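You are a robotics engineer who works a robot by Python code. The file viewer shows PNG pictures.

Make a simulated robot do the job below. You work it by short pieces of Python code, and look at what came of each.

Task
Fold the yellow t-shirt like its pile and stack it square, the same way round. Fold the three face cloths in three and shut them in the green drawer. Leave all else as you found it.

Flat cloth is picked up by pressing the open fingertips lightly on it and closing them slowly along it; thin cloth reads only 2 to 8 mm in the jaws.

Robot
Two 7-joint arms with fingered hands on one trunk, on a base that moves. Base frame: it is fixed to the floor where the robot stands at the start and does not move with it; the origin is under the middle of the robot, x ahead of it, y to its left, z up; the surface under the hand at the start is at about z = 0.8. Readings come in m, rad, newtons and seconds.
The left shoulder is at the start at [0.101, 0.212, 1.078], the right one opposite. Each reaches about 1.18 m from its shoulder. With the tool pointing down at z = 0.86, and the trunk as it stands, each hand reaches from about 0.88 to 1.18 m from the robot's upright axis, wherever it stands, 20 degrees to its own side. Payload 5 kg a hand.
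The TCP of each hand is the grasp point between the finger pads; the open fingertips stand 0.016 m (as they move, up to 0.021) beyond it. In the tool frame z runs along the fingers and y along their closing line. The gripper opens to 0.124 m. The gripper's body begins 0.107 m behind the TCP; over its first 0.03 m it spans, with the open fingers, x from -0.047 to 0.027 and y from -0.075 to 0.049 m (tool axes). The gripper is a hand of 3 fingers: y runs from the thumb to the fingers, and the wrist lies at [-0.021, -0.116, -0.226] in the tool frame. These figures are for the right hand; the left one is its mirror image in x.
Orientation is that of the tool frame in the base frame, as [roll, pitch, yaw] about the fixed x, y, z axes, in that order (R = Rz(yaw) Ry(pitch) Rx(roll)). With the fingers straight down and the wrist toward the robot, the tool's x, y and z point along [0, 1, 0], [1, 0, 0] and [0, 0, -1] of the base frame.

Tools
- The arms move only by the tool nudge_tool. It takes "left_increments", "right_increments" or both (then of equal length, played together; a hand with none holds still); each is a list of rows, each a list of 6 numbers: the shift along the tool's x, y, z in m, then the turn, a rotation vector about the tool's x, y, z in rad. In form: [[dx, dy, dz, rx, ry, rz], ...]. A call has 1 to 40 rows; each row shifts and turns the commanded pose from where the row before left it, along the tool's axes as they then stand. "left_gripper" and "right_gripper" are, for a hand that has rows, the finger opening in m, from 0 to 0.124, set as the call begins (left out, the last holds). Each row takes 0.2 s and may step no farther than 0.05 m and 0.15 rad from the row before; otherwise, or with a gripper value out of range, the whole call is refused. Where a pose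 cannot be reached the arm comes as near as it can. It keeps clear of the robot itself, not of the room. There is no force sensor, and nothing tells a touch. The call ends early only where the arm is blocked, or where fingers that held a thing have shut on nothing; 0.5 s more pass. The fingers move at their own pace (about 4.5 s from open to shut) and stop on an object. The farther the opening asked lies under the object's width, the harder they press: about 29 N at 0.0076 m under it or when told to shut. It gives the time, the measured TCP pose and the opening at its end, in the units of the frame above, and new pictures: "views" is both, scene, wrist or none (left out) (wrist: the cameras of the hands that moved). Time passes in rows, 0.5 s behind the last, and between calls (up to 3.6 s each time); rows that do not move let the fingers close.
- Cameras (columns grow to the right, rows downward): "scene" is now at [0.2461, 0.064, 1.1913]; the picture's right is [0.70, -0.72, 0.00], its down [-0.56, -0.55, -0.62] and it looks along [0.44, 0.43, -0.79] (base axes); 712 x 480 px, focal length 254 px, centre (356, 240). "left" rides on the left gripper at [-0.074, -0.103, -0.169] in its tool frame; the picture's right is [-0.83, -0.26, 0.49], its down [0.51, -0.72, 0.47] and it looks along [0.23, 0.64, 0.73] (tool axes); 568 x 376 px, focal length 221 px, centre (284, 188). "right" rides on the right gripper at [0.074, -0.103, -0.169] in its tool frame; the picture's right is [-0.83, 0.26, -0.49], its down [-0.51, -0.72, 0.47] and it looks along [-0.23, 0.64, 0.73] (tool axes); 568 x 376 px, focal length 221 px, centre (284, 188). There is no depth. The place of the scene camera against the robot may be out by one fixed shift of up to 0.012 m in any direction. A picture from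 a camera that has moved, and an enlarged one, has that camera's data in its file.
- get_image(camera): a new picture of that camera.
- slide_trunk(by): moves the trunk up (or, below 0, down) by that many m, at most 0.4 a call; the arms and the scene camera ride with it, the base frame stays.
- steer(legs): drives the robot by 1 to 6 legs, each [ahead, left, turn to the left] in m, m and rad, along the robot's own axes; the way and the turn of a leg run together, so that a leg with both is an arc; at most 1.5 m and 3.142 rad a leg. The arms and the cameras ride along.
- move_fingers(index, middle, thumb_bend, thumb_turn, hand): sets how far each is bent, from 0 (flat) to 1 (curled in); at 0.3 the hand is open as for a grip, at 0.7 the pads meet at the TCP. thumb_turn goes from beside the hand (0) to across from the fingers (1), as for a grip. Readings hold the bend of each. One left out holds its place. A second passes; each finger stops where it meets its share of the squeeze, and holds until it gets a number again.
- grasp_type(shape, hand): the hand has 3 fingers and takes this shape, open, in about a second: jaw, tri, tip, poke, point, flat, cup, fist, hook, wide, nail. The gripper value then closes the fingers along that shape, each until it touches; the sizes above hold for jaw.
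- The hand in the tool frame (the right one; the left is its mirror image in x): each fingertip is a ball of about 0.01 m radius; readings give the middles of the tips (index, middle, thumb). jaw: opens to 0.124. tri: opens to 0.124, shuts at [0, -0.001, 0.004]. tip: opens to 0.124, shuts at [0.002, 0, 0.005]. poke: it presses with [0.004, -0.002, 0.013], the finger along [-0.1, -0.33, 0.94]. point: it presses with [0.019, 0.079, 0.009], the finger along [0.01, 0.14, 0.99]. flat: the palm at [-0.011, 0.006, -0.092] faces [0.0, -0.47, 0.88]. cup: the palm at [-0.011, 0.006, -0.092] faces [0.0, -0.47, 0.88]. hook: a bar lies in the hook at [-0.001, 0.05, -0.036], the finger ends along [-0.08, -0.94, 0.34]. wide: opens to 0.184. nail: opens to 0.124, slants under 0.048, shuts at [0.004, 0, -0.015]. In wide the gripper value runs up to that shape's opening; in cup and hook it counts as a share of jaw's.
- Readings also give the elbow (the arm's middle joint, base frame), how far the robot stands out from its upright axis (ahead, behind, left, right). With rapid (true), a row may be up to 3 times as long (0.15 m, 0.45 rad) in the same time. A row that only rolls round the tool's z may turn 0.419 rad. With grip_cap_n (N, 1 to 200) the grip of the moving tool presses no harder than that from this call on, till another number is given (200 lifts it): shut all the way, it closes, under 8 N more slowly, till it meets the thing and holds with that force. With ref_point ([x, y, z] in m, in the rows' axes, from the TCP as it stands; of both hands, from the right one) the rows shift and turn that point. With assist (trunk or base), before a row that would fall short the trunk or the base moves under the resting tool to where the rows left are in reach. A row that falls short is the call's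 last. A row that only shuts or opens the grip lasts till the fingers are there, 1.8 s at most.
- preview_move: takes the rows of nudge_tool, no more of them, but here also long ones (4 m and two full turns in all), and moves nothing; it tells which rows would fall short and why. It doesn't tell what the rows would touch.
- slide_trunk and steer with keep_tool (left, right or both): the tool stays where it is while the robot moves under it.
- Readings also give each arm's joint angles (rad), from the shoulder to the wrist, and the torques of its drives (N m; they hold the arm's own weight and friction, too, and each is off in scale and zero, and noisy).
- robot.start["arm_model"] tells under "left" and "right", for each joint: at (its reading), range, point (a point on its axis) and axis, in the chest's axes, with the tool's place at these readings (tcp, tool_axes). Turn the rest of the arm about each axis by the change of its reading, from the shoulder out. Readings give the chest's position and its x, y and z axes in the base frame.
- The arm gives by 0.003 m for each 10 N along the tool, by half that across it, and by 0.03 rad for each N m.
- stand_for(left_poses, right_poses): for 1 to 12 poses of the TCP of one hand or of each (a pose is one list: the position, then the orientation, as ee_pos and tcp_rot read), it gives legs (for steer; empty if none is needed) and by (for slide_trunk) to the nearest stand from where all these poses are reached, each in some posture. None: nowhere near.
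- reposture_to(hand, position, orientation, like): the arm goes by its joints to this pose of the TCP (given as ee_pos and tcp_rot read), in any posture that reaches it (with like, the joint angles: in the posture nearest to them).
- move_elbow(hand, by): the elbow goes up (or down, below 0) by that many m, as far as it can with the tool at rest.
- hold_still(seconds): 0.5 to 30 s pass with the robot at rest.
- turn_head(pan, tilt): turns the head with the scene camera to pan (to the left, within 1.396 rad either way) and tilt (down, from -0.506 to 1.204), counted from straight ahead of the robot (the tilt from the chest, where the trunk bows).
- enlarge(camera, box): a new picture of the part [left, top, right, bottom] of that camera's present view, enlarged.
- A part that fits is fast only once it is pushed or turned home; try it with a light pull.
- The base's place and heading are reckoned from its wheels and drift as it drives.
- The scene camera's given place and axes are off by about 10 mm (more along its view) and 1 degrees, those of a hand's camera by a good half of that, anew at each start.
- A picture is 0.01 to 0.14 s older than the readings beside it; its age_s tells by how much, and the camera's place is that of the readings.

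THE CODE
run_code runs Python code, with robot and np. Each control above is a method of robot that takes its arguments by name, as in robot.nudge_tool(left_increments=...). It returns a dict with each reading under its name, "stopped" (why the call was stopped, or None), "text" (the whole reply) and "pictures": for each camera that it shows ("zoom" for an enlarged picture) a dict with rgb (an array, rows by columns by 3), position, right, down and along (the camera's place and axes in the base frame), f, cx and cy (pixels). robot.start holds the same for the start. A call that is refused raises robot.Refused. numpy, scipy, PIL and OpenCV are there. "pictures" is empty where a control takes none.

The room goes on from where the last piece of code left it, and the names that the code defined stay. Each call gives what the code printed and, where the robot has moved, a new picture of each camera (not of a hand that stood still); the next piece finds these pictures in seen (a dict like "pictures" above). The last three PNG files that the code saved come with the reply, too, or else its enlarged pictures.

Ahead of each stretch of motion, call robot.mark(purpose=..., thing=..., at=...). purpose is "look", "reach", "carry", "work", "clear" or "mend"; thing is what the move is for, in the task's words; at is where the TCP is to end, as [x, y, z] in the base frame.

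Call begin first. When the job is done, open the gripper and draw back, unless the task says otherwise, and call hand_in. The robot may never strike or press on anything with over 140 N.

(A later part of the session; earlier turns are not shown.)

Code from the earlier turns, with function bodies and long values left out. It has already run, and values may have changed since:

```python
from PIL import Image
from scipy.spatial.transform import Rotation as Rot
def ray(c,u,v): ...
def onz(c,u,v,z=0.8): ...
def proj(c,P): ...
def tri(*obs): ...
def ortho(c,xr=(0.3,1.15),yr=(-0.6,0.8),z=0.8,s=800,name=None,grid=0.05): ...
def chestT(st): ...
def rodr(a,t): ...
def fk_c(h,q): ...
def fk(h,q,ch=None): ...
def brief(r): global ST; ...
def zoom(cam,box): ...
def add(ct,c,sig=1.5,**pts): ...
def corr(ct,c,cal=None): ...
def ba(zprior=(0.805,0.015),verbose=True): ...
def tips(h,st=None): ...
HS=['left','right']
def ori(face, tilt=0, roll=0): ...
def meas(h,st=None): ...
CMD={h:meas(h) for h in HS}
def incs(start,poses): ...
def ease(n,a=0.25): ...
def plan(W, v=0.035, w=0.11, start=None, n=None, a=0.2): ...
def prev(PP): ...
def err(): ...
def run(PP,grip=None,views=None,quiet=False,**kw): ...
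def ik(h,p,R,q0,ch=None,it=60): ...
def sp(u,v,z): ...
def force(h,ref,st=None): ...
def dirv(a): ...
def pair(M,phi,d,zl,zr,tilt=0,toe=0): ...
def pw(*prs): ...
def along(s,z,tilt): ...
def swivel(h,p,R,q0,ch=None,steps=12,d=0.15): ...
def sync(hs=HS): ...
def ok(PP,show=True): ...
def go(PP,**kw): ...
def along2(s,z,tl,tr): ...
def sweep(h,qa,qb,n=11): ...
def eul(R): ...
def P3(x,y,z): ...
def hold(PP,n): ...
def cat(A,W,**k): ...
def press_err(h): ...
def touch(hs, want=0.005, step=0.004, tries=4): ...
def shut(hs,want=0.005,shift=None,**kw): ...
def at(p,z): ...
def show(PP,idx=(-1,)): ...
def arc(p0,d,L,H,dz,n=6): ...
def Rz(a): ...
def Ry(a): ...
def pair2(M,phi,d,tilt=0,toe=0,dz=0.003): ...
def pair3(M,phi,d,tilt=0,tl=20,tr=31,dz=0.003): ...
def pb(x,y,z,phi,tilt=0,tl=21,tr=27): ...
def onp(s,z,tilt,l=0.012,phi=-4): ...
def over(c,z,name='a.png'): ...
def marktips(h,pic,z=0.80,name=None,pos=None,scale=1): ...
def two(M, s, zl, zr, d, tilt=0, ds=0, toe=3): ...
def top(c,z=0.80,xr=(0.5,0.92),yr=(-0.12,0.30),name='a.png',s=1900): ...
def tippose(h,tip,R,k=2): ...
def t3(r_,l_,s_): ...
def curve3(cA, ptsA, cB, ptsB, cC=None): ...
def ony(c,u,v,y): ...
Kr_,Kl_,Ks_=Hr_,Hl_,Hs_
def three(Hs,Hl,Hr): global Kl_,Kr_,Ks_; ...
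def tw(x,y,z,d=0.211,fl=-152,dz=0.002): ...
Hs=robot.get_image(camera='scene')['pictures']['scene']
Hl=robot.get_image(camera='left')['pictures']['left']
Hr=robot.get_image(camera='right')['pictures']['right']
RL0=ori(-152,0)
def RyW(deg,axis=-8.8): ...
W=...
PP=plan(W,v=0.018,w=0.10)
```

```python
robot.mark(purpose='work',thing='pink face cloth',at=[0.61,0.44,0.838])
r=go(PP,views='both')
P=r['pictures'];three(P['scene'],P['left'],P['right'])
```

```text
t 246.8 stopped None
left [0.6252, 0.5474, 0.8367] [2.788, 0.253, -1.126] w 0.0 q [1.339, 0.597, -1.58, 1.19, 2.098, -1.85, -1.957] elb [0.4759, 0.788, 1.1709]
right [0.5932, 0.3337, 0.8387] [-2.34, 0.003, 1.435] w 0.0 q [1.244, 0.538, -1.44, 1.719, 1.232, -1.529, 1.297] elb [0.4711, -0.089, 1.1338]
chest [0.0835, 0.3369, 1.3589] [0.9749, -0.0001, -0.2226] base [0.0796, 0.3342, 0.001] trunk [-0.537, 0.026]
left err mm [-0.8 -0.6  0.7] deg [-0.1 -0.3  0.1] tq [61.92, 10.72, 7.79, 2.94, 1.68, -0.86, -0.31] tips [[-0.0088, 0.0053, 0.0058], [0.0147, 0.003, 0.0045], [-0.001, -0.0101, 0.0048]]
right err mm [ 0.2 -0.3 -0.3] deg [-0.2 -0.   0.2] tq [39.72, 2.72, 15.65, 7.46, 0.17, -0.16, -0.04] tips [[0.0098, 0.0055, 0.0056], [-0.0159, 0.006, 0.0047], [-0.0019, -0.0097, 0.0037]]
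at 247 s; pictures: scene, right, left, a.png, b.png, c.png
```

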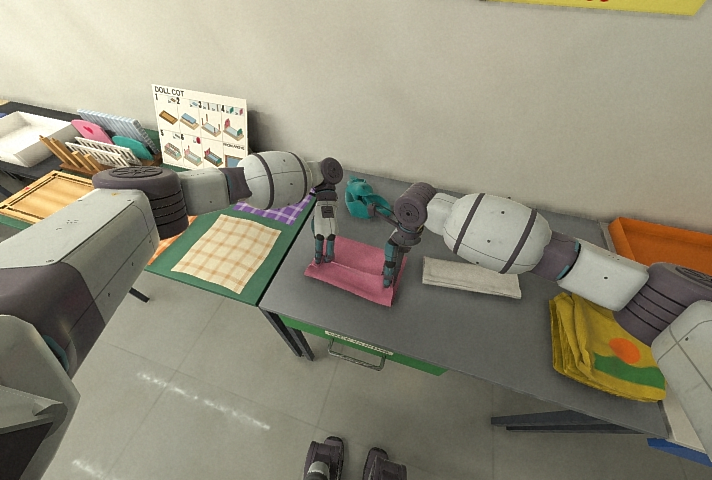

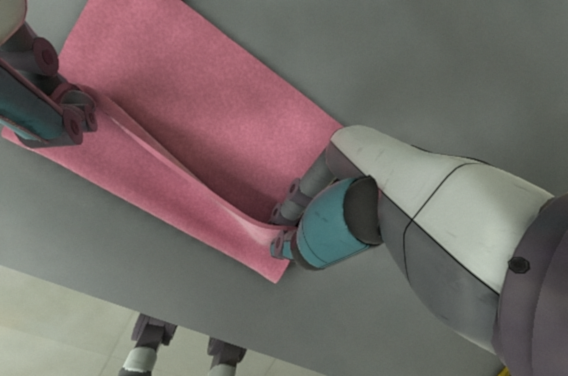

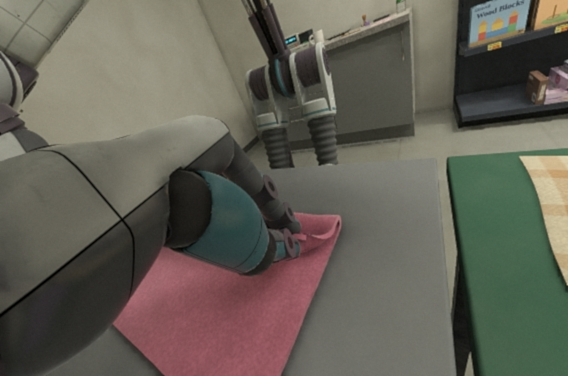

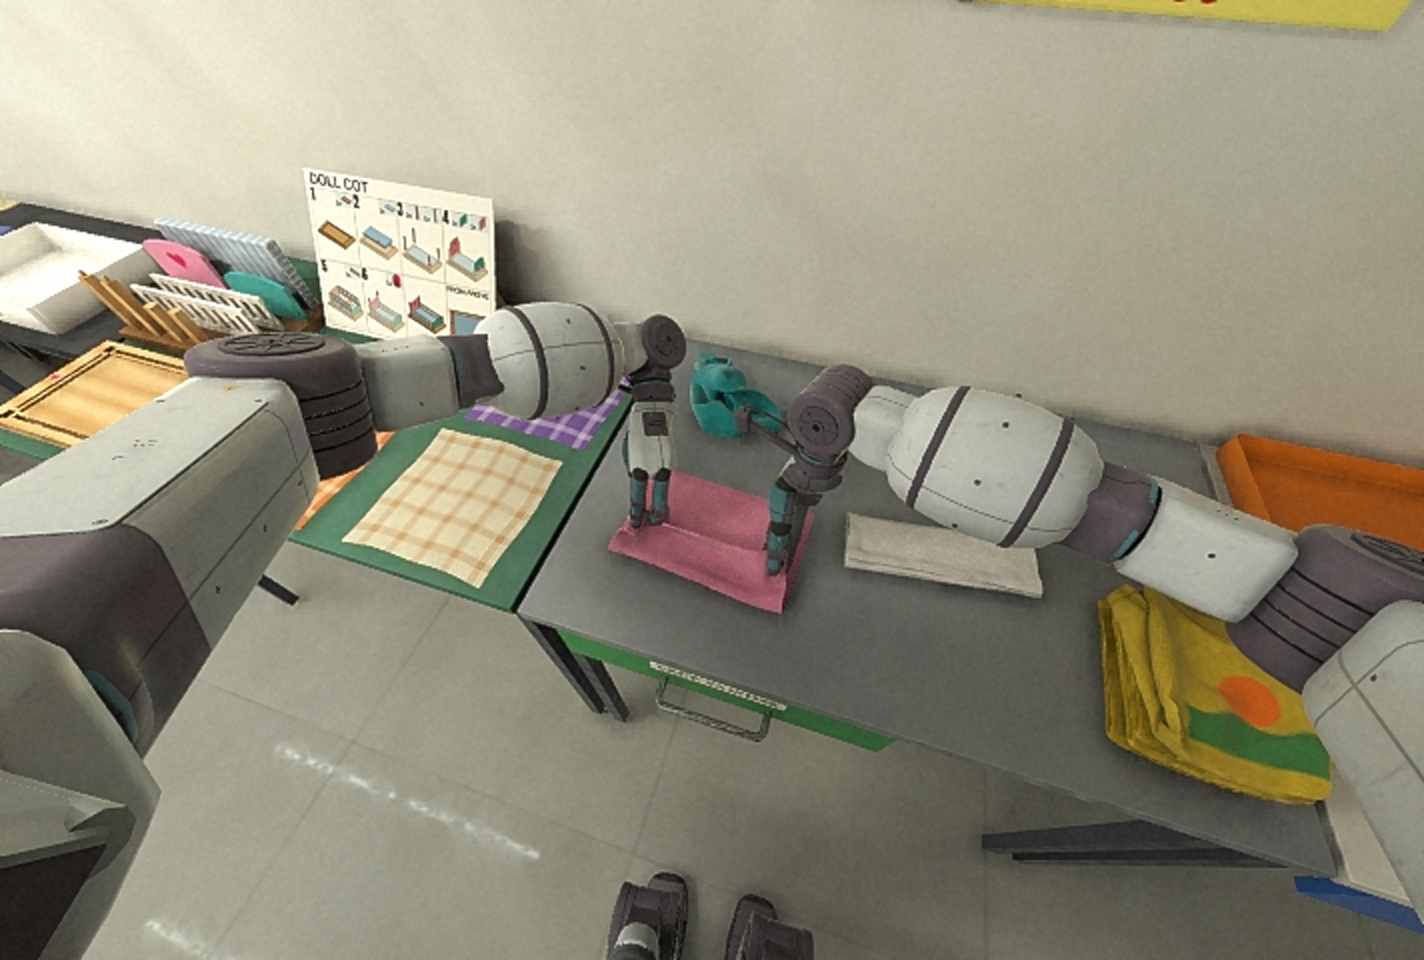

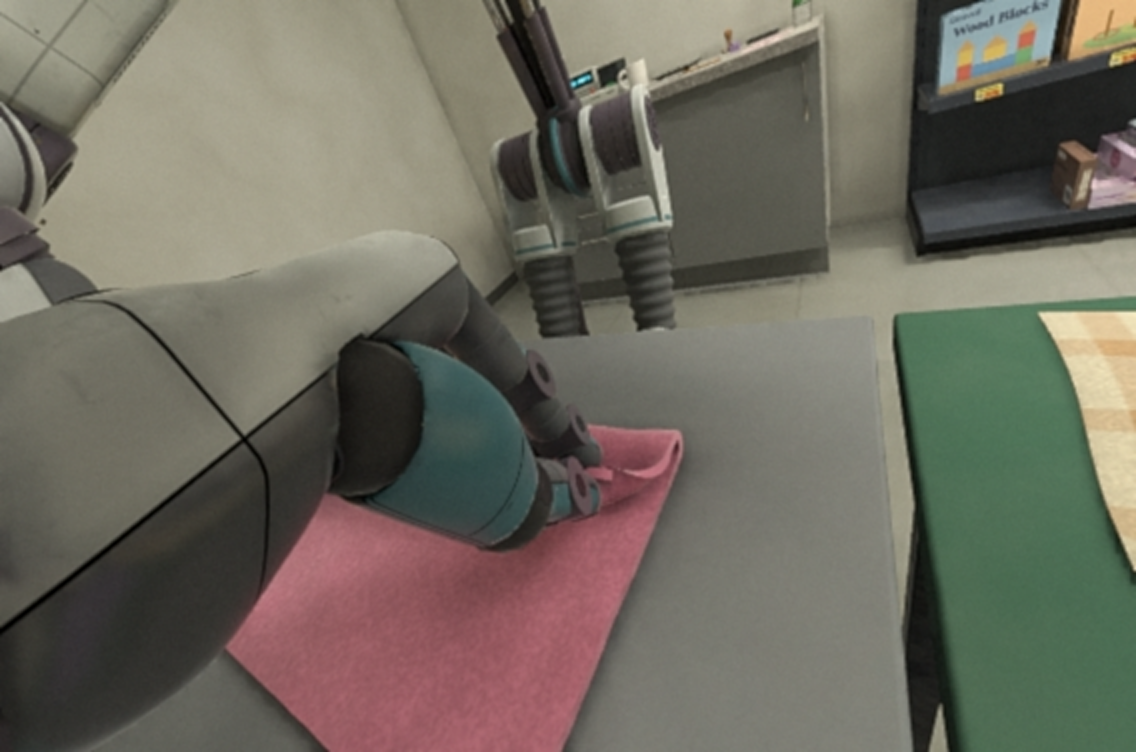

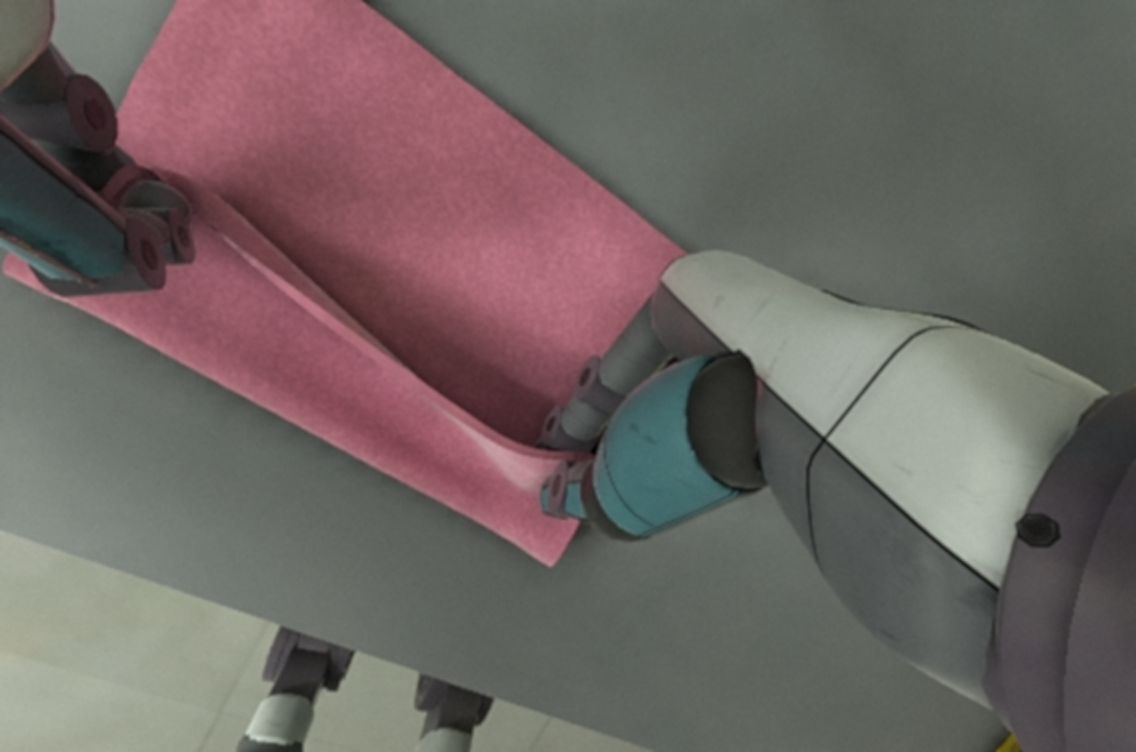

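```python
print('fold right',t3((553,565),None,(781,611)), onz(Kr_,553/2,565/2,0.806))
print('fold left',t3((4,265),(682,435),(609,547)))
print('F right',onz(Kr_,688/2,255/2,0.799),onz(Ks_,813/2,514/2,0.799))
zl=zoom('left',[250,180,370,280]);Image.fromarray(zl['rgb']).save('b.png')
zs=zoom('scene',[290,220,430,320]);Image.fromarray(zs['rgb']).save('a.png')
top(Kr_,0.805,(0.48,0.80),(0.24,0.64),'c.png')
```

```text
fold right (array([0.5278, 0.313 , 0.815 ]), [0.0027, 0.0027]) [0.52296806 0.3065515  0.806     ]
fold left (array([0.577 , 0.5861, 0.8124]), [0.0037, 0.0041, 0.0008])
F right [0.71496421 0.31259427 0.799     ] [0.70973669 0.28343636 0.799     ]
at 247 s; pictures: b.png, a.png, c.png
```

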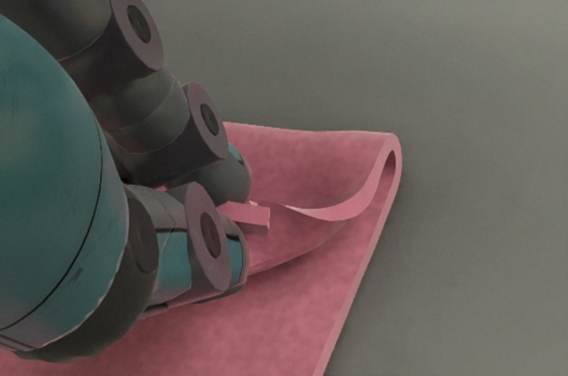

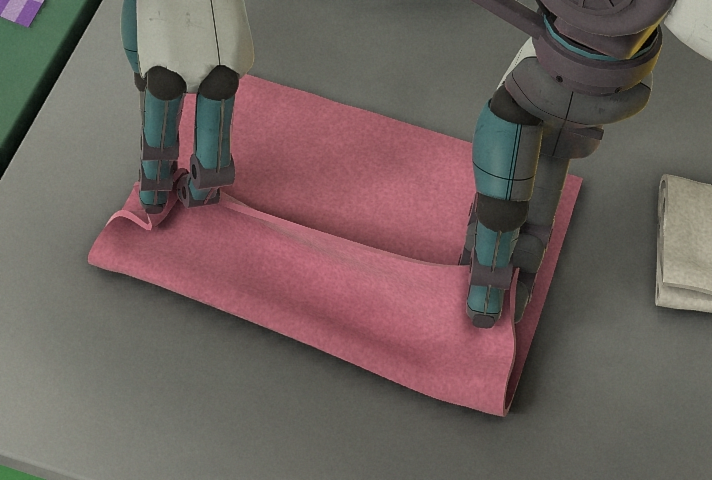

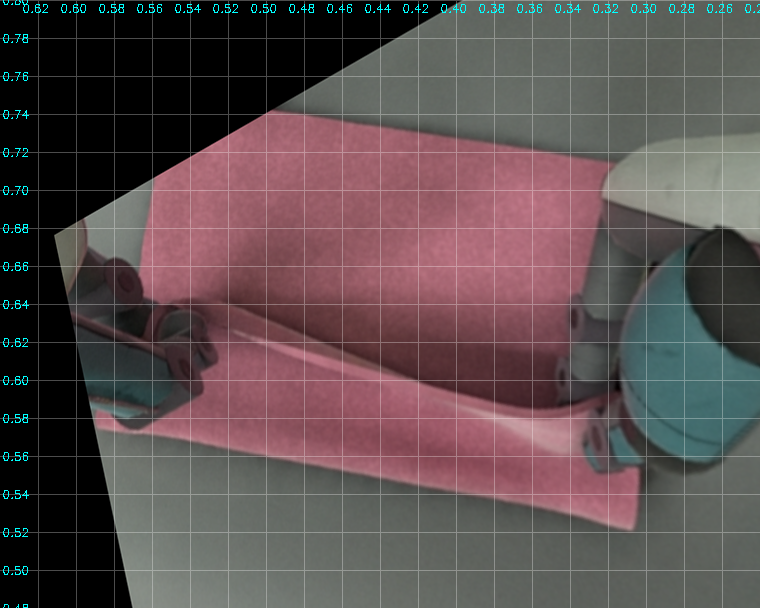

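```python
fP=dirv(-8.8);lP=dirv(81.2)
robot.mark(purpose='clear',thing='pink face cloth',at=[0.67,0.43,0.89])
pl,Rl=CMD['left'];pr_,Rr=CMD['right']
A=plan({'left':[(pl+[0,0,0.008]+0.002*lP,Rl)],'right':[(pr_+0.008*fP+[0,0,0.012]-0.004*lP,Rr)]},n=5,a=0.05)
B=cat(A,{'left':[(pl+0.03*fP+[0,0,0.018]+0.012*lP,Rl),(pl+0.07*fP+[0,0,0.06]+0.008*lP,RyW(12)@ori(-152,0))],
         'right':[(pr_+0.04*fP+[0,0,0.022]-0.006*lP,Rr),(pr_+0.08*fP+[0,0,0.06]-0.006*lP,ori(-8,-25))]},v=0.022)
r=go(B,grip={'left':0.03,'right':0.03},views='both')
P=r['pictures'];three(P['scene'],P['left'],P['right'])
zs=zoom('scene',[290,220,430,320]);Image.fromarray(zs['rgb']).save('a.png')
```

```text
t 249.6 stopped None
left [0.6963, 0.5453, 0.897] [2.976, 0.122, -1.092] w 0.031 q [1.449, 0.623, -1.543, 1.236, 2.037, -1.778, -1.991] elb [0.4892, 0.799, 1.2161]
right [0.6718, 0.3156, 0.8996] [-2.703, 0.0, 1.437] w 0.0319 q [1.349, 0.586, -1.447, 1.838, 0.977, -1.503, 1.379] elb [0.482, -0.1099, 1.1779]
chest [0.0839, 0.337, 1.3588] [0.9748, -0.0001, -0.2233] base [0.0796, 0.3342, 0.001] trunk [-0.537, 0.026]
left err mm [-0.1  0.1  1. ] deg [-0.1 -0.2  0. ] tq [62.7, 6.88, 8.84, 1.82, 1.96, -0.8, -0.38] tips [[-0.0077, 0.0248, 0.0056], [0.0156, 0.0251, 0.0054], [0.0003, -0.0256, 0.0039]]
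right err mm [ 0.7 -0.2  0.6] deg [0.  0.1 0.3] tq [40.4, 2.27, 17.0, 6.63, -0.48, 0.02, -0.03] tips [[0.0089, 0.0241, 0.0054], [-0.0147, 0.0249, 0.0044], [0.0004, -0.0264, 0.0028]]
at 250 s; pictures: scene, right, left, b.png, c.png, a.png
```

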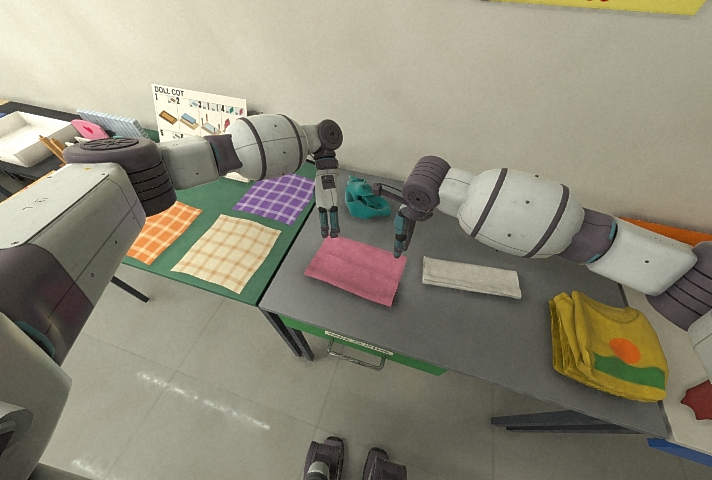

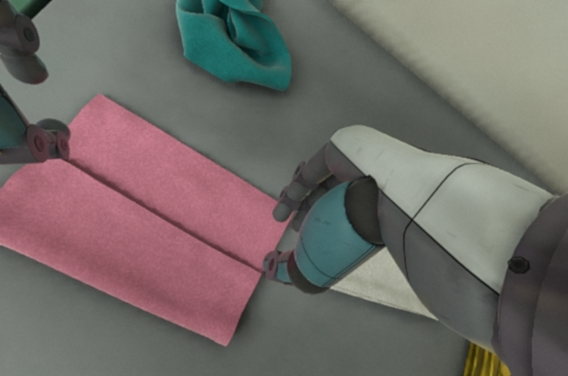

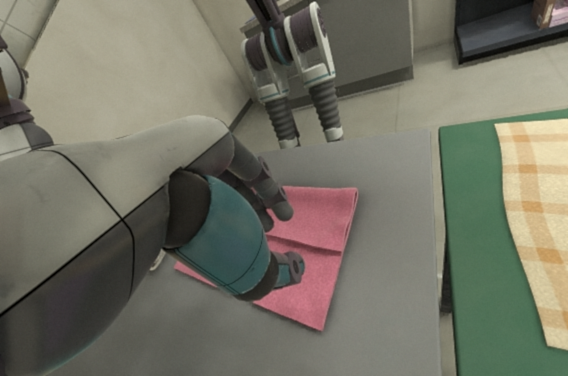

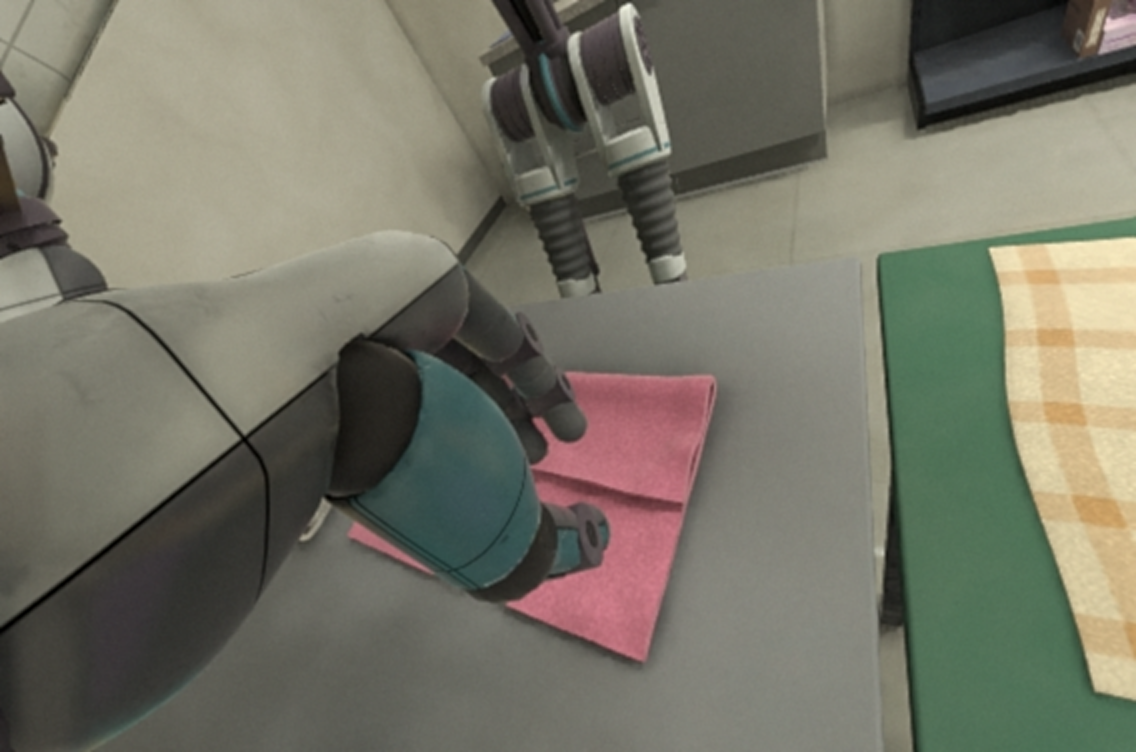

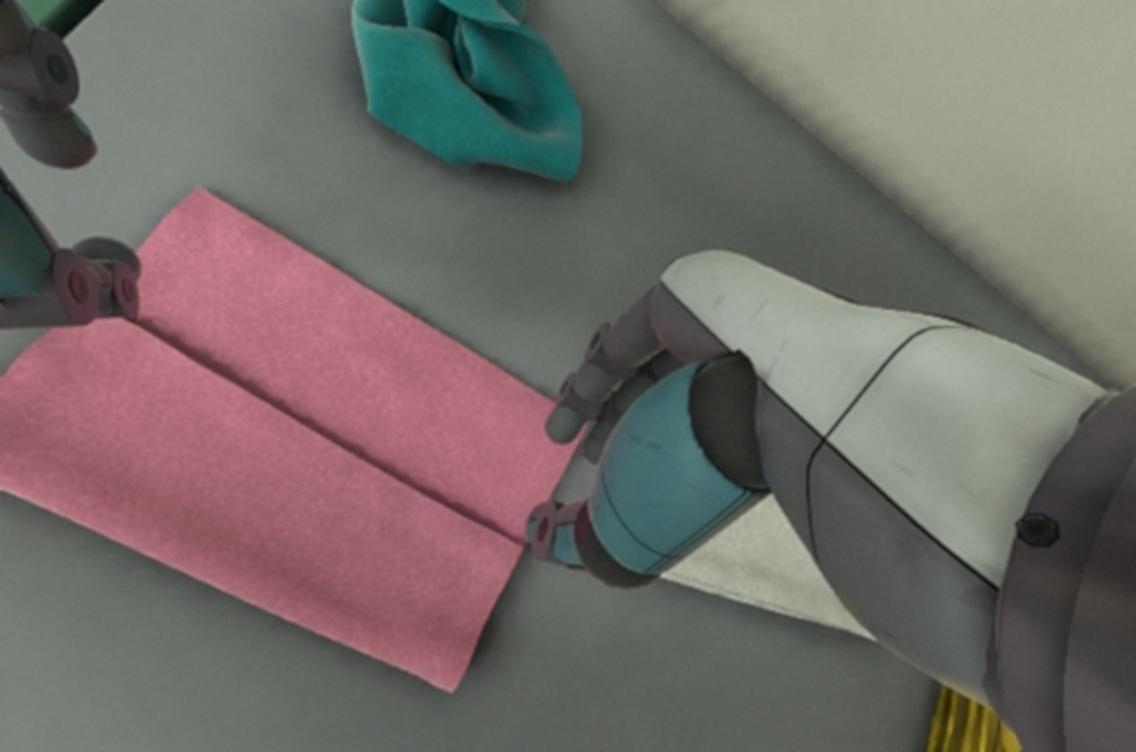

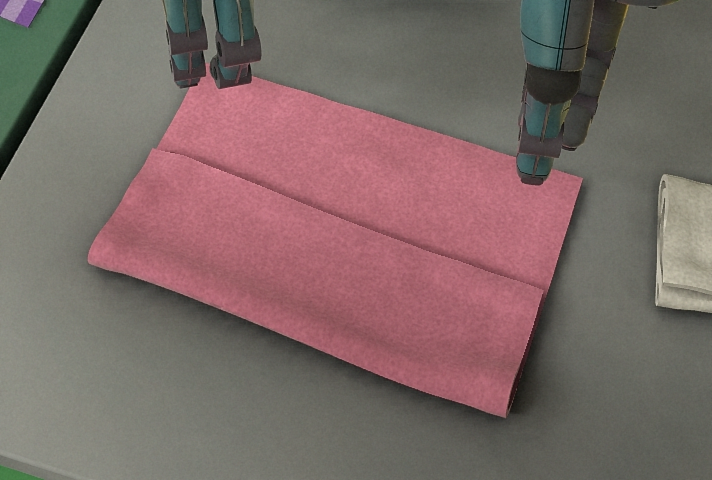

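```python
Kz=corr('scene',zs)
for n,(u,v),z in [('FR',(582,179),0.799),('flapR',(543,290),0.803),('foldR',(508,416),0.806),('flapL',(153,150),0.803),('foldL',(89,262),0.806)]:
    print(n,onz(Kz,u,v,z).round(4))
print('FL',t3((201,188),(643,661),None),onz(Kl_,643/2,661/2,0.797).round(4),onz(Kr_,201/2,188/2,0.799).round(4))
print('FR',onz(Kl_,349/2,535/2,0.799).round(4),tri((Kz,582,179),(Kl_,349/2,535/2)))
print('flapR',tri((Kz,543,290),(Kr_,524/2,545/2)),'foldR',tri((Kz,508,416),(Kr_,453/2,692/2)))
print('flapL',tri((Kz,153,150),(Kl_,684/2,503/2)),'foldL',tri((Kz,89,262),(Kl_,716/2,381/2)))
print([ (j['range']) for j in robot.start['arm_model']['left']['joints']] if 'joints' in robot.start['arm_model']['left'] else robot.start['arm_model']['left'])
```

```text
FR [0.709  0.2815 0.799 ]
flapR [0.6171 0.2992 0.803 ]
foldR [0.528  0.3113 0.806 ]
flapL [0.6703 0.5725 0.803 ]
foldL [0.5765 0.5865 0.806 ]
FL (array([0.7479, 0.5553, 0.7981]), [0.0055, 0.0055]) [0.7428 0.5573 0.797 ] [0.7526 0.5526 0.799 ]
FR [0.7015 0.2873 0.799 ] (array([0.70400791, 0.2838748 , 0.80016789]), [0.004, 0.004])
flapR (array([0.61645968, 0.29710747, 0.80613852]), [0.0026, 0.0026]) foldR (array([0.52638156, 0.30977011, 0.81115304]), [0.0019, 0.0019])
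flapL (array([0.66420284, 0.57189472, 0.81082662]), [0.0022, 0.0022]) foldL (array([0.57374592, 0.58594967, 0.81075659]), [0.0012, 0.0012])
{'at': [0.05672, 0.95103, 1.01212, 2.2143, 1.24686, -1.48318, 0.10001], 'range': [[-1.15192, 2.96706], [-0.40143, 2.56563], [-2.56563, 2.56563], [0.03491, 2.51327], [-2.86234, 2.86234], [-2.00713, 2.00713], [-3.00197, 3.00197]], 'point': [[0.02, 0.128, 0.0], [0.02, 0.2117, 0.0], [0.0247, 0.3286, -0.0832], [0.0533, 0.6188, -0.2516], [0.1175, 0.6395, -0.1223], [0.2293, 0.6111, 0.1549], [0.2819, 0.6112, 0.1389]], 'axis': [[0.0, -1.0, 0.0], [0.9984, 0.0, 0.0566], [-0.0329, -0.814, 0.5799], [0.871, -0.3079, -0.3827], [-0.3723, 0.0944, -0.9233], [-0.0265, -0.9955, -0.0911], [-0.9568, -0.0011, 0.2909]], 'slides': [False, False, False, False, False, False, False], 'tcp': [0.4557, 0.5899, 0.041], 'tool_axes': [[-0.0025, 1.0, -0.0045], [0.8081, 0.0047, 0.589], [0.589, -0.0021, -0.8081]]}
at 250 s; pictures: none, as the robot has not moved
```

```python
FLp=np.array([0.745,0.556,0]);FRp=np.array([0.708,0.281,0])
gL=FLp-0.027*fP-0.028*lP;gR=FRp-0.027*fP+0.030*lP
for face in(-188.8,-8.8):
    s=1 if face>-90 else -1
    RL=ori(face,-1.5);RR=ori(-8.8,-1.5)
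    A=plan({'left':[(at(gL,0.86),RL),(at(gL,0.8125),RL)],'right':[(at(gR,0.86),RR),(at(gR,0.8155),RR)]})
    print(face,len(A['left']));show(A)
    B=cat(A,{'left':[(at(gL-0.04*fP,0.87),ori(face,s*15)),(at(gL-0.11*fP,0.836),ori(face,s*43))],'right':[(at(gR-0.04*fP,0.87),ori(-8.8,15)),(at(gR-0.11*fP,0.84),ori(-8.8,43))]})
    show(B);ok(B)
```

```text
-188.8 10
left 9 [ 1.43  0.54 -1.65  1.27  1.69 -1.74 -2.54] 0.0001 elb [0.5  0.76 1.2 ] wr [0.82 0.49 1.04]
right 9 [ 1.24  0.58 -1.61  1.9   0.39 -1.42  1.63] 0.0001 elb [ 0.46 -0.11  1.13] wr [0.57 0.31 1.04]
left 18 [ 1.34  0.98 -1.71  2.13  0.97 -1.24 -2.02] 0.0 elb [0.37 0.93 1.22] wr [0.53 0.54 1.08]
right 18 [ 1.11  0.47 -1.99  2.06 -0.63 -1.94  1.91] 0.0 elb [ 0.43 -0.06  1.06] wr [0.34 0.35 0.93]
['every row is in reach']
-8.8 31
left 30 [ 1.24  0.93 -1.57  1.9   0.51 -0.93  1.16] 0.0 elb [0.37 0.91 1.19] wr [0.61 0.57 1.04]
right 30 [ 1.24  0.58 -1.61  1.9   0.39 -1.42  1.63] 0.0 elb [ 0.46 -0.11  1.13] wr [0.57 0.31 1.04]
left 39 [ 0.71  1.11 -1.49  2.12 -1.   -1.04  1.99] 0.0 elb [0.22 0.96 1.14] wr [0.37 0.61 0.92]
right 39 [ 1.1   0.47 -1.99  2.06 -0.63 -1.94  1.91] 0.0 elb [ 0.43 -0.06  1.06] wr [0.34 0.35 0.93]
['every row is in reach']
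at 250 s; pictures: scene
```

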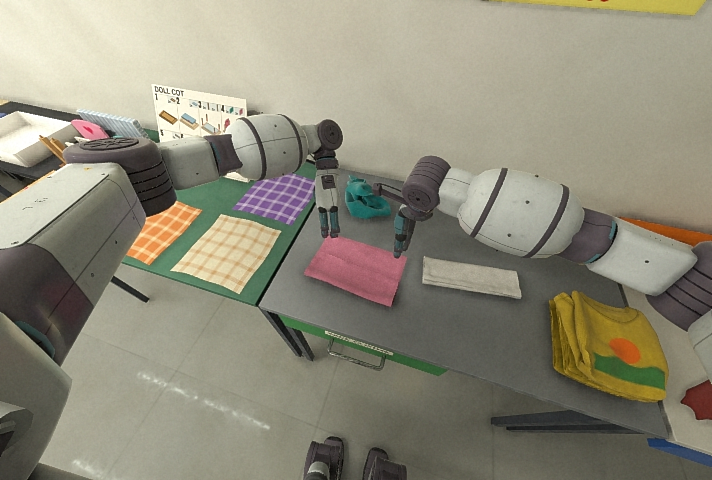

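```python
robot.mark(purpose='reach',thing='pink face cloth',at=[0.70,0.42,0.815])
RL=ori(-188.8,0);RR=ori(-8.8,-1.5)
A=plan({'left':[(at(gL,0.86),ori(-182,0)),(at(gL,0.828),RL)],'right':[(at(gR,0.86),ori(-8.8,-6)),(at(gR,0.831),RR)]})
r=go(A,views='both')
P=r['pictures'];three(P['scene'],P['left'],P['right'])
```

```text
t 251.7 stopped None
left [0.7142, 0.5334, 0.8297] [-3.136, -0.004, -1.723] w 0.031 q [1.447, 0.539, -1.646, 1.274, 1.719, -1.77, -2.536] elb [0.505, 0.7638, 1.2049]
right [0.6866, 0.3152, 0.8313] [-3.115, -0.002, 1.419] w 0.0319 q [1.25, 0.59, -1.585, 1.923, 0.407, -1.435, 1.613] elb [0.459, -0.1111, 1.1369]
chest [0.0834, 0.3374, 1.3589] [0.9749, -0.0001, -0.2227] base [0.0796, 0.3342, 0.001] trunk [-0.537, 0.026]
left err mm [0.2 0.9 1.7] deg [-0.3 -0.3  0.1] tq [62.74, 6.06, 8.07, 2.21, 0.84, -0.75, -0.3] tips [[-0.0077, 0.0248, 0.0056], [0.0156, 0.0251, 0.0054], [0.0003, -0.0256, 0.0039]]
right err mm [0.7 0.4 0.3] deg [0.1 0.  0.1] tq [36.45, 1.66, 15.59, 7.55, -1.05, -0.21, -0.03] tips [[0.0089, 0.0241, 0.0054], [-0.0147, 0.0249, 0.0044], [0.0004, -0.0264, 0.0028]]
at 252 s; pictures: scene, right, left, a.png, b.png, c.png
```

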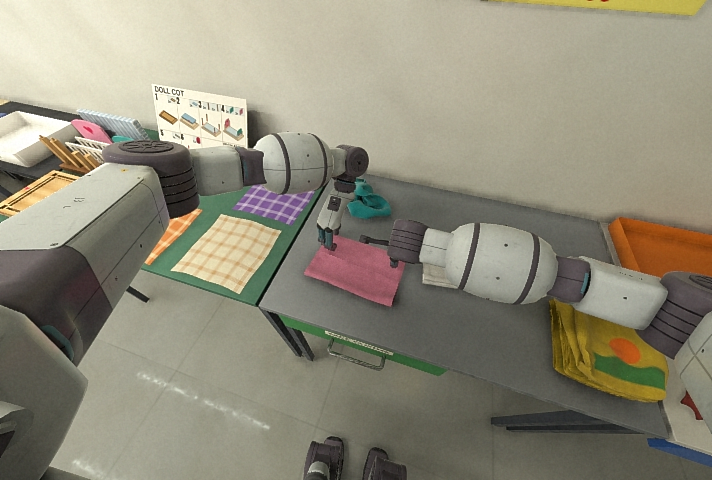

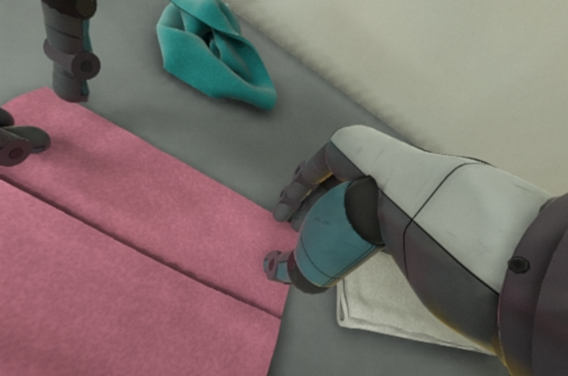

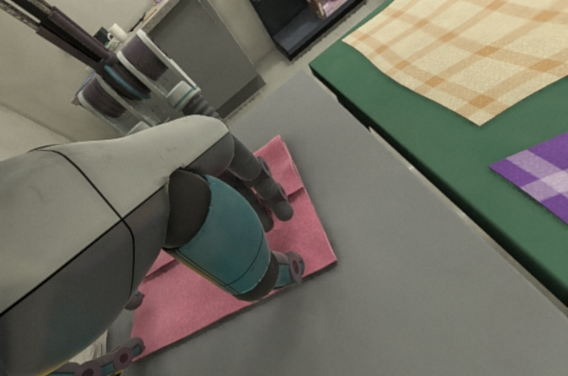

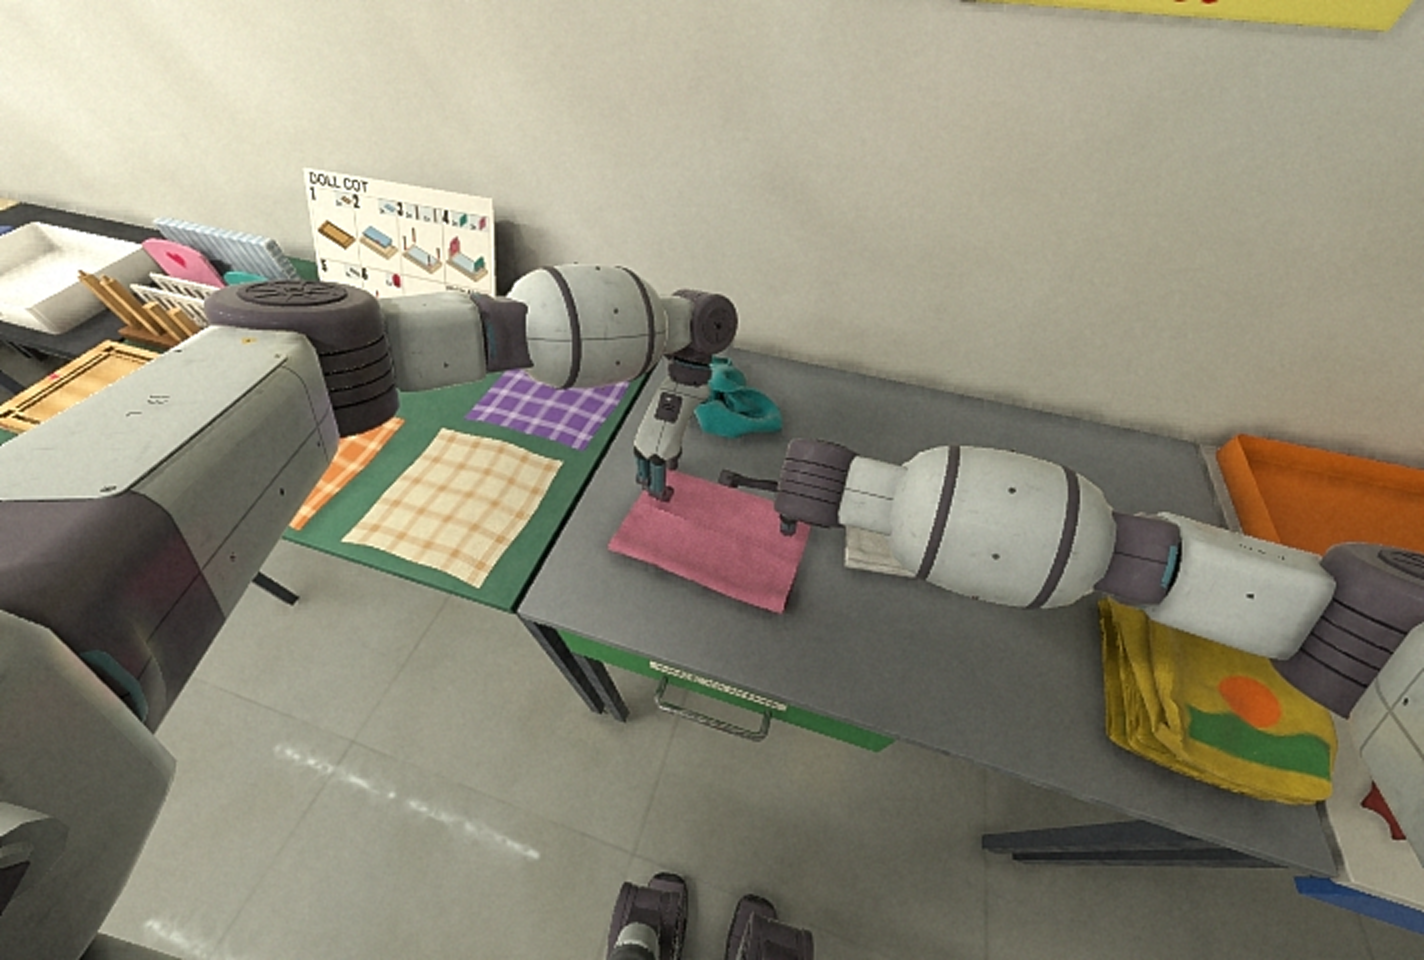

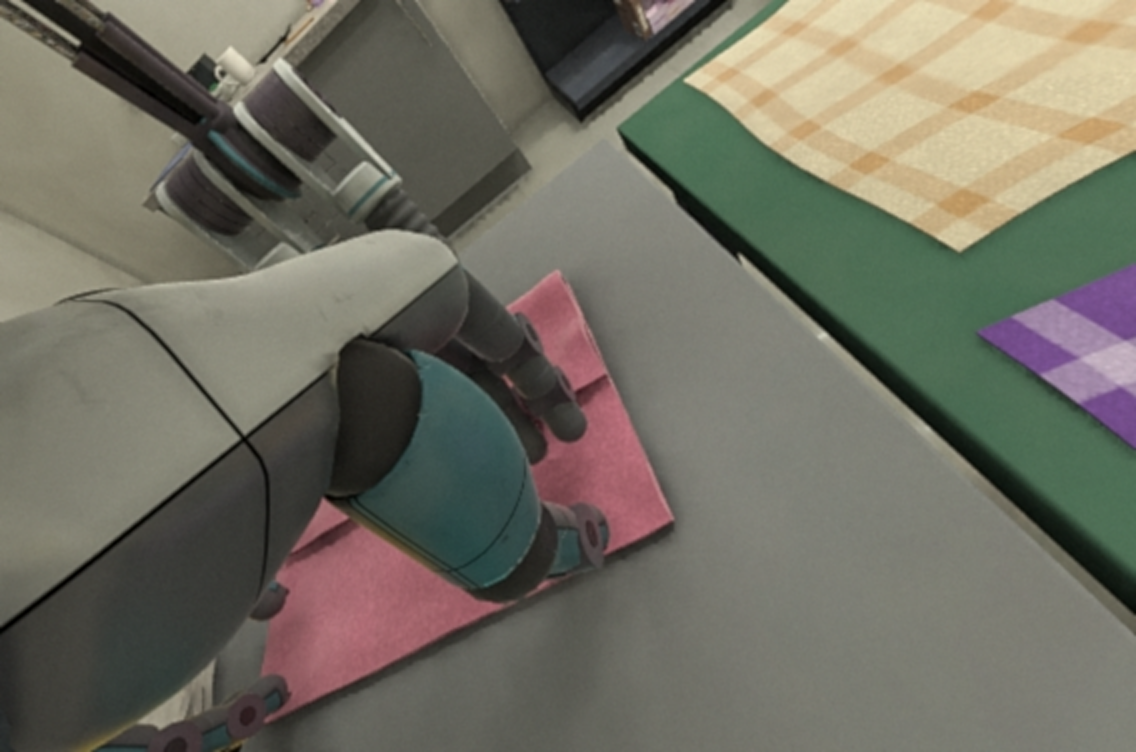

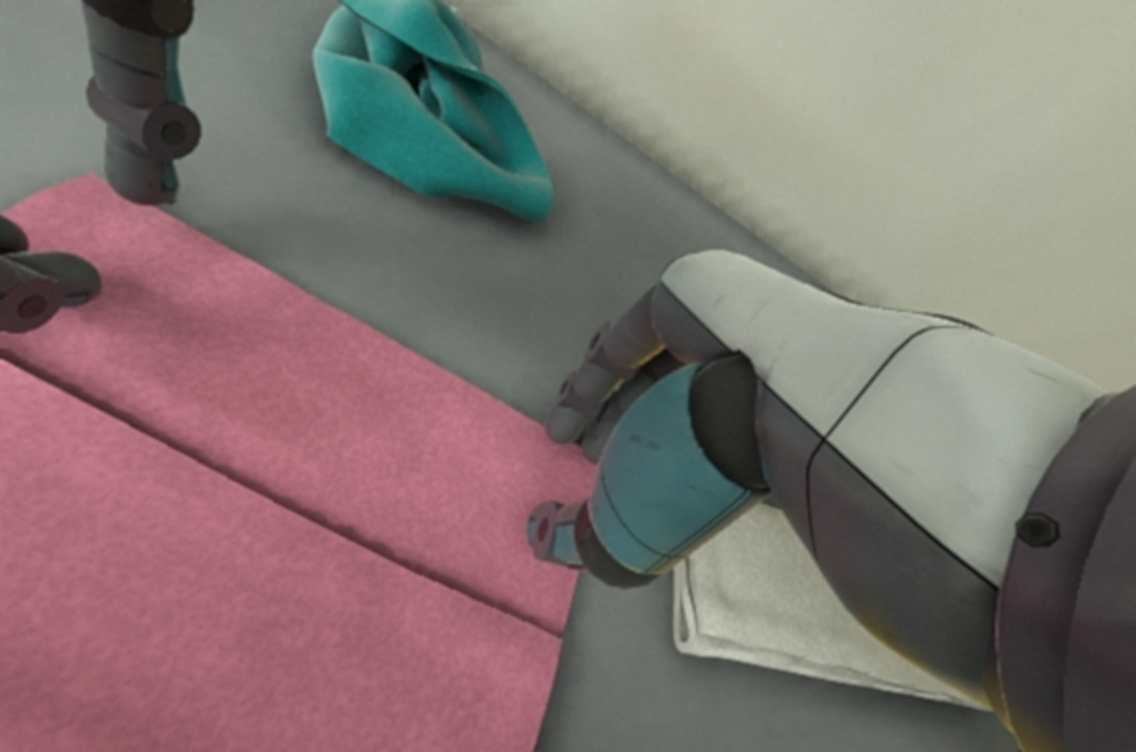

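```python
FL_=onz(Kl_,674/2,521/2,0.799);e2=onz(Kl_,400/2,656/2,0.799)
print('L corner',FL_.round(4),e2.round(4))
for t in tips('left'): print(' L tip rel',round((t-FL_)@fP,4),round((t-FL_)@lP,4))
e1=onz(Kr_,540/2,422/2,0.799);e0=onz(Kr_,200/2,236/2,0.799);s1=onz(Kr_,577/2,575/2,0.799)
print(e1,e0,s1)
for t in tips('right'): print(' R tip rel',round((t-e1)@fP,4),round((t-s1)@lP,4))
marktips('left',P['left'],0.799,'b.png');marktips('right',P['right'],0.799,'c.png');
```

```text
L corner [0.7453 0.5609 0.799 ] [0.7216 0.4027 0.799 ]
 L tip rel -0.0513 -0.0243
 L tip rel -0.0516 -0.0476
 L tip rel -0.0009 -0.0322
[0.7219805  0.32356773 0.799     ] [0.74778545 0.50882708 0.799     ] [0.64772451 0.28713624 0.799     ]
 R tip rel -0.0098 0.0426
 R tip rel -0.0089 0.019
 R tip rel -0.0601 0.034
at 252 s; pictures: b.png, c.png
```

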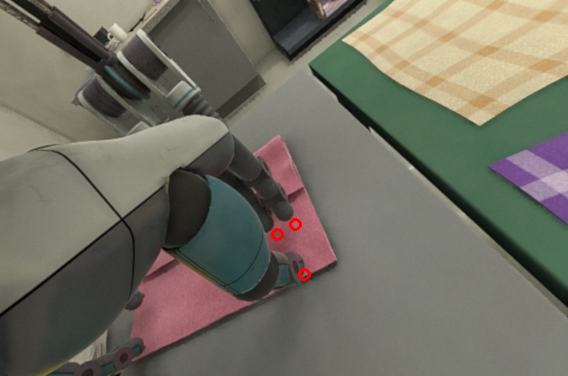

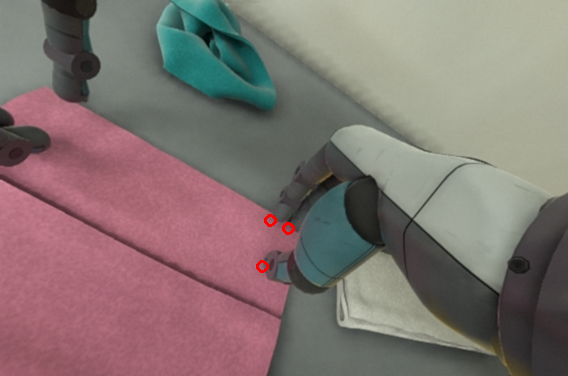

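```python
gL=gL-0.002*fP+0.003*lP;gR=gR+0.004*fP-0.005*lP
go(plan({'left':[(at(gL,0.8125),RL)],'right':[(at(gR,0.8155),RR)]},n=3),quiet=True)
touch(HS)
r=shut(HS,want=0.003)
robot.mark(purpose='work',thing='pink face cloth',at=[0.60,0.44,0.838])
r=go(plan({'left':[(at(gL-0.002*fP,0.835),RL),(at(gL-0.018*fP,0.86),ori(-188.8,-6))],'right':[(at(gR-0.002*fP,0.838),RR),(at(gR-0.018*fP,0.863),ori(-8.8,5))]},v=0.014),views='both')
P=r['pictures'];three(P['scene'],P['left'],P['right'])
```

```text
{'left': (np.float64(0.0028), np.float64(0.8153)), 'right': (np.float64(0.0031), np.float64(0.8186))}
t 256.3 stopped None
left [0.7125, 0.5358, 0.8156] [-3.138, -0.004, -1.724] w 0.0 q [1.428, 0.532, -1.649, 1.253, 1.705, -1.759, -2.553] elb [0.504, 0.7609, 1.1979]
right [0.6899, 0.3098, 0.8181] [-3.118, -0.003, 1.419] w 0.0004 q [1.241, 0.593, -1.6, 1.899, 0.394, -1.401, 1.618] elb [0.4572, -0.112, 1.135]
chest [0.0824, 0.3373, 1.3594] [0.9754, -0.0001, -0.2205] base [0.0796, 0.3342, 0.001] trunk [-0.537, 0.026]
left err mm [-0.   0.1  3.3] deg [-0.3 -0.2  0. ] tq [58.76, 5.72, 6.82, 0.86, 0.56, -0.3, -0.39] tips [[-0.0086, 0.0037, 0.0049], [0.0166, 0.0025, 0.004], [0.0031, -0.0117, 0.005]]
right err mm [0.8 0.6 2.5] deg [ 0.1 -0.2  0.1] tq [32.82, 2.93, 12.73, 6.11, -0.45, -0.65, -0.09] tips [[0.0112, 0.0054, 0.0035], [-0.0145, 0.0074, 0.0039], [0.0023, -0.0053, 0.0011]]
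t 257.8 stopped None
left [0.6949, 0.5382, 0.8612] [-3.037, -0.007, -1.723] w 0.0 q [1.471, 0.646, -1.63, 1.484, 1.686, -1.709, -2.442] elb [0.4851, 0.8079, 1.2251]
right [0.6723, 0.3121, 0.8633] [3.053, -0.003, 1.417] w 0.0001 q [1.26, 0.613, -1.613, 2.035, 0.286, -1.518, 1.677] elb [0.4571, -0.1201, 1.1441]
chest [0.0837, 0.337, 1.3592] [0.9751, -0.0002, -0.2218] base [0.0796, 0.3342, 0.001] trunk [-0.537, 0.026]
left err mm [ 0.2 -0.3  1.2] deg [-0.4  0.1  0.1] tq [60.61, 8.23, 9.16, 1.23, 0.52, -1.04, -0.28] tips [[-0.0094, 0.0051, 0.0065], [0.0166, 0.0025, 0.004], [0.0021, -0.0102, 0.005]]
right err mm [1.  0.1 0.3] deg [ 0.2 -0.1 -0. ] tq [36.14, 2.88, 14.69, 8.68, -1.3, -0.75, -0.17] tips [[0.0037, 0.0081, 0.0041], [-0.0154, 0.008, 0.0039], [-0.0004, -0.0048, 0.0008]]
at 258 s; pictures: scene, right, left, a.png, b.png, c.png
```

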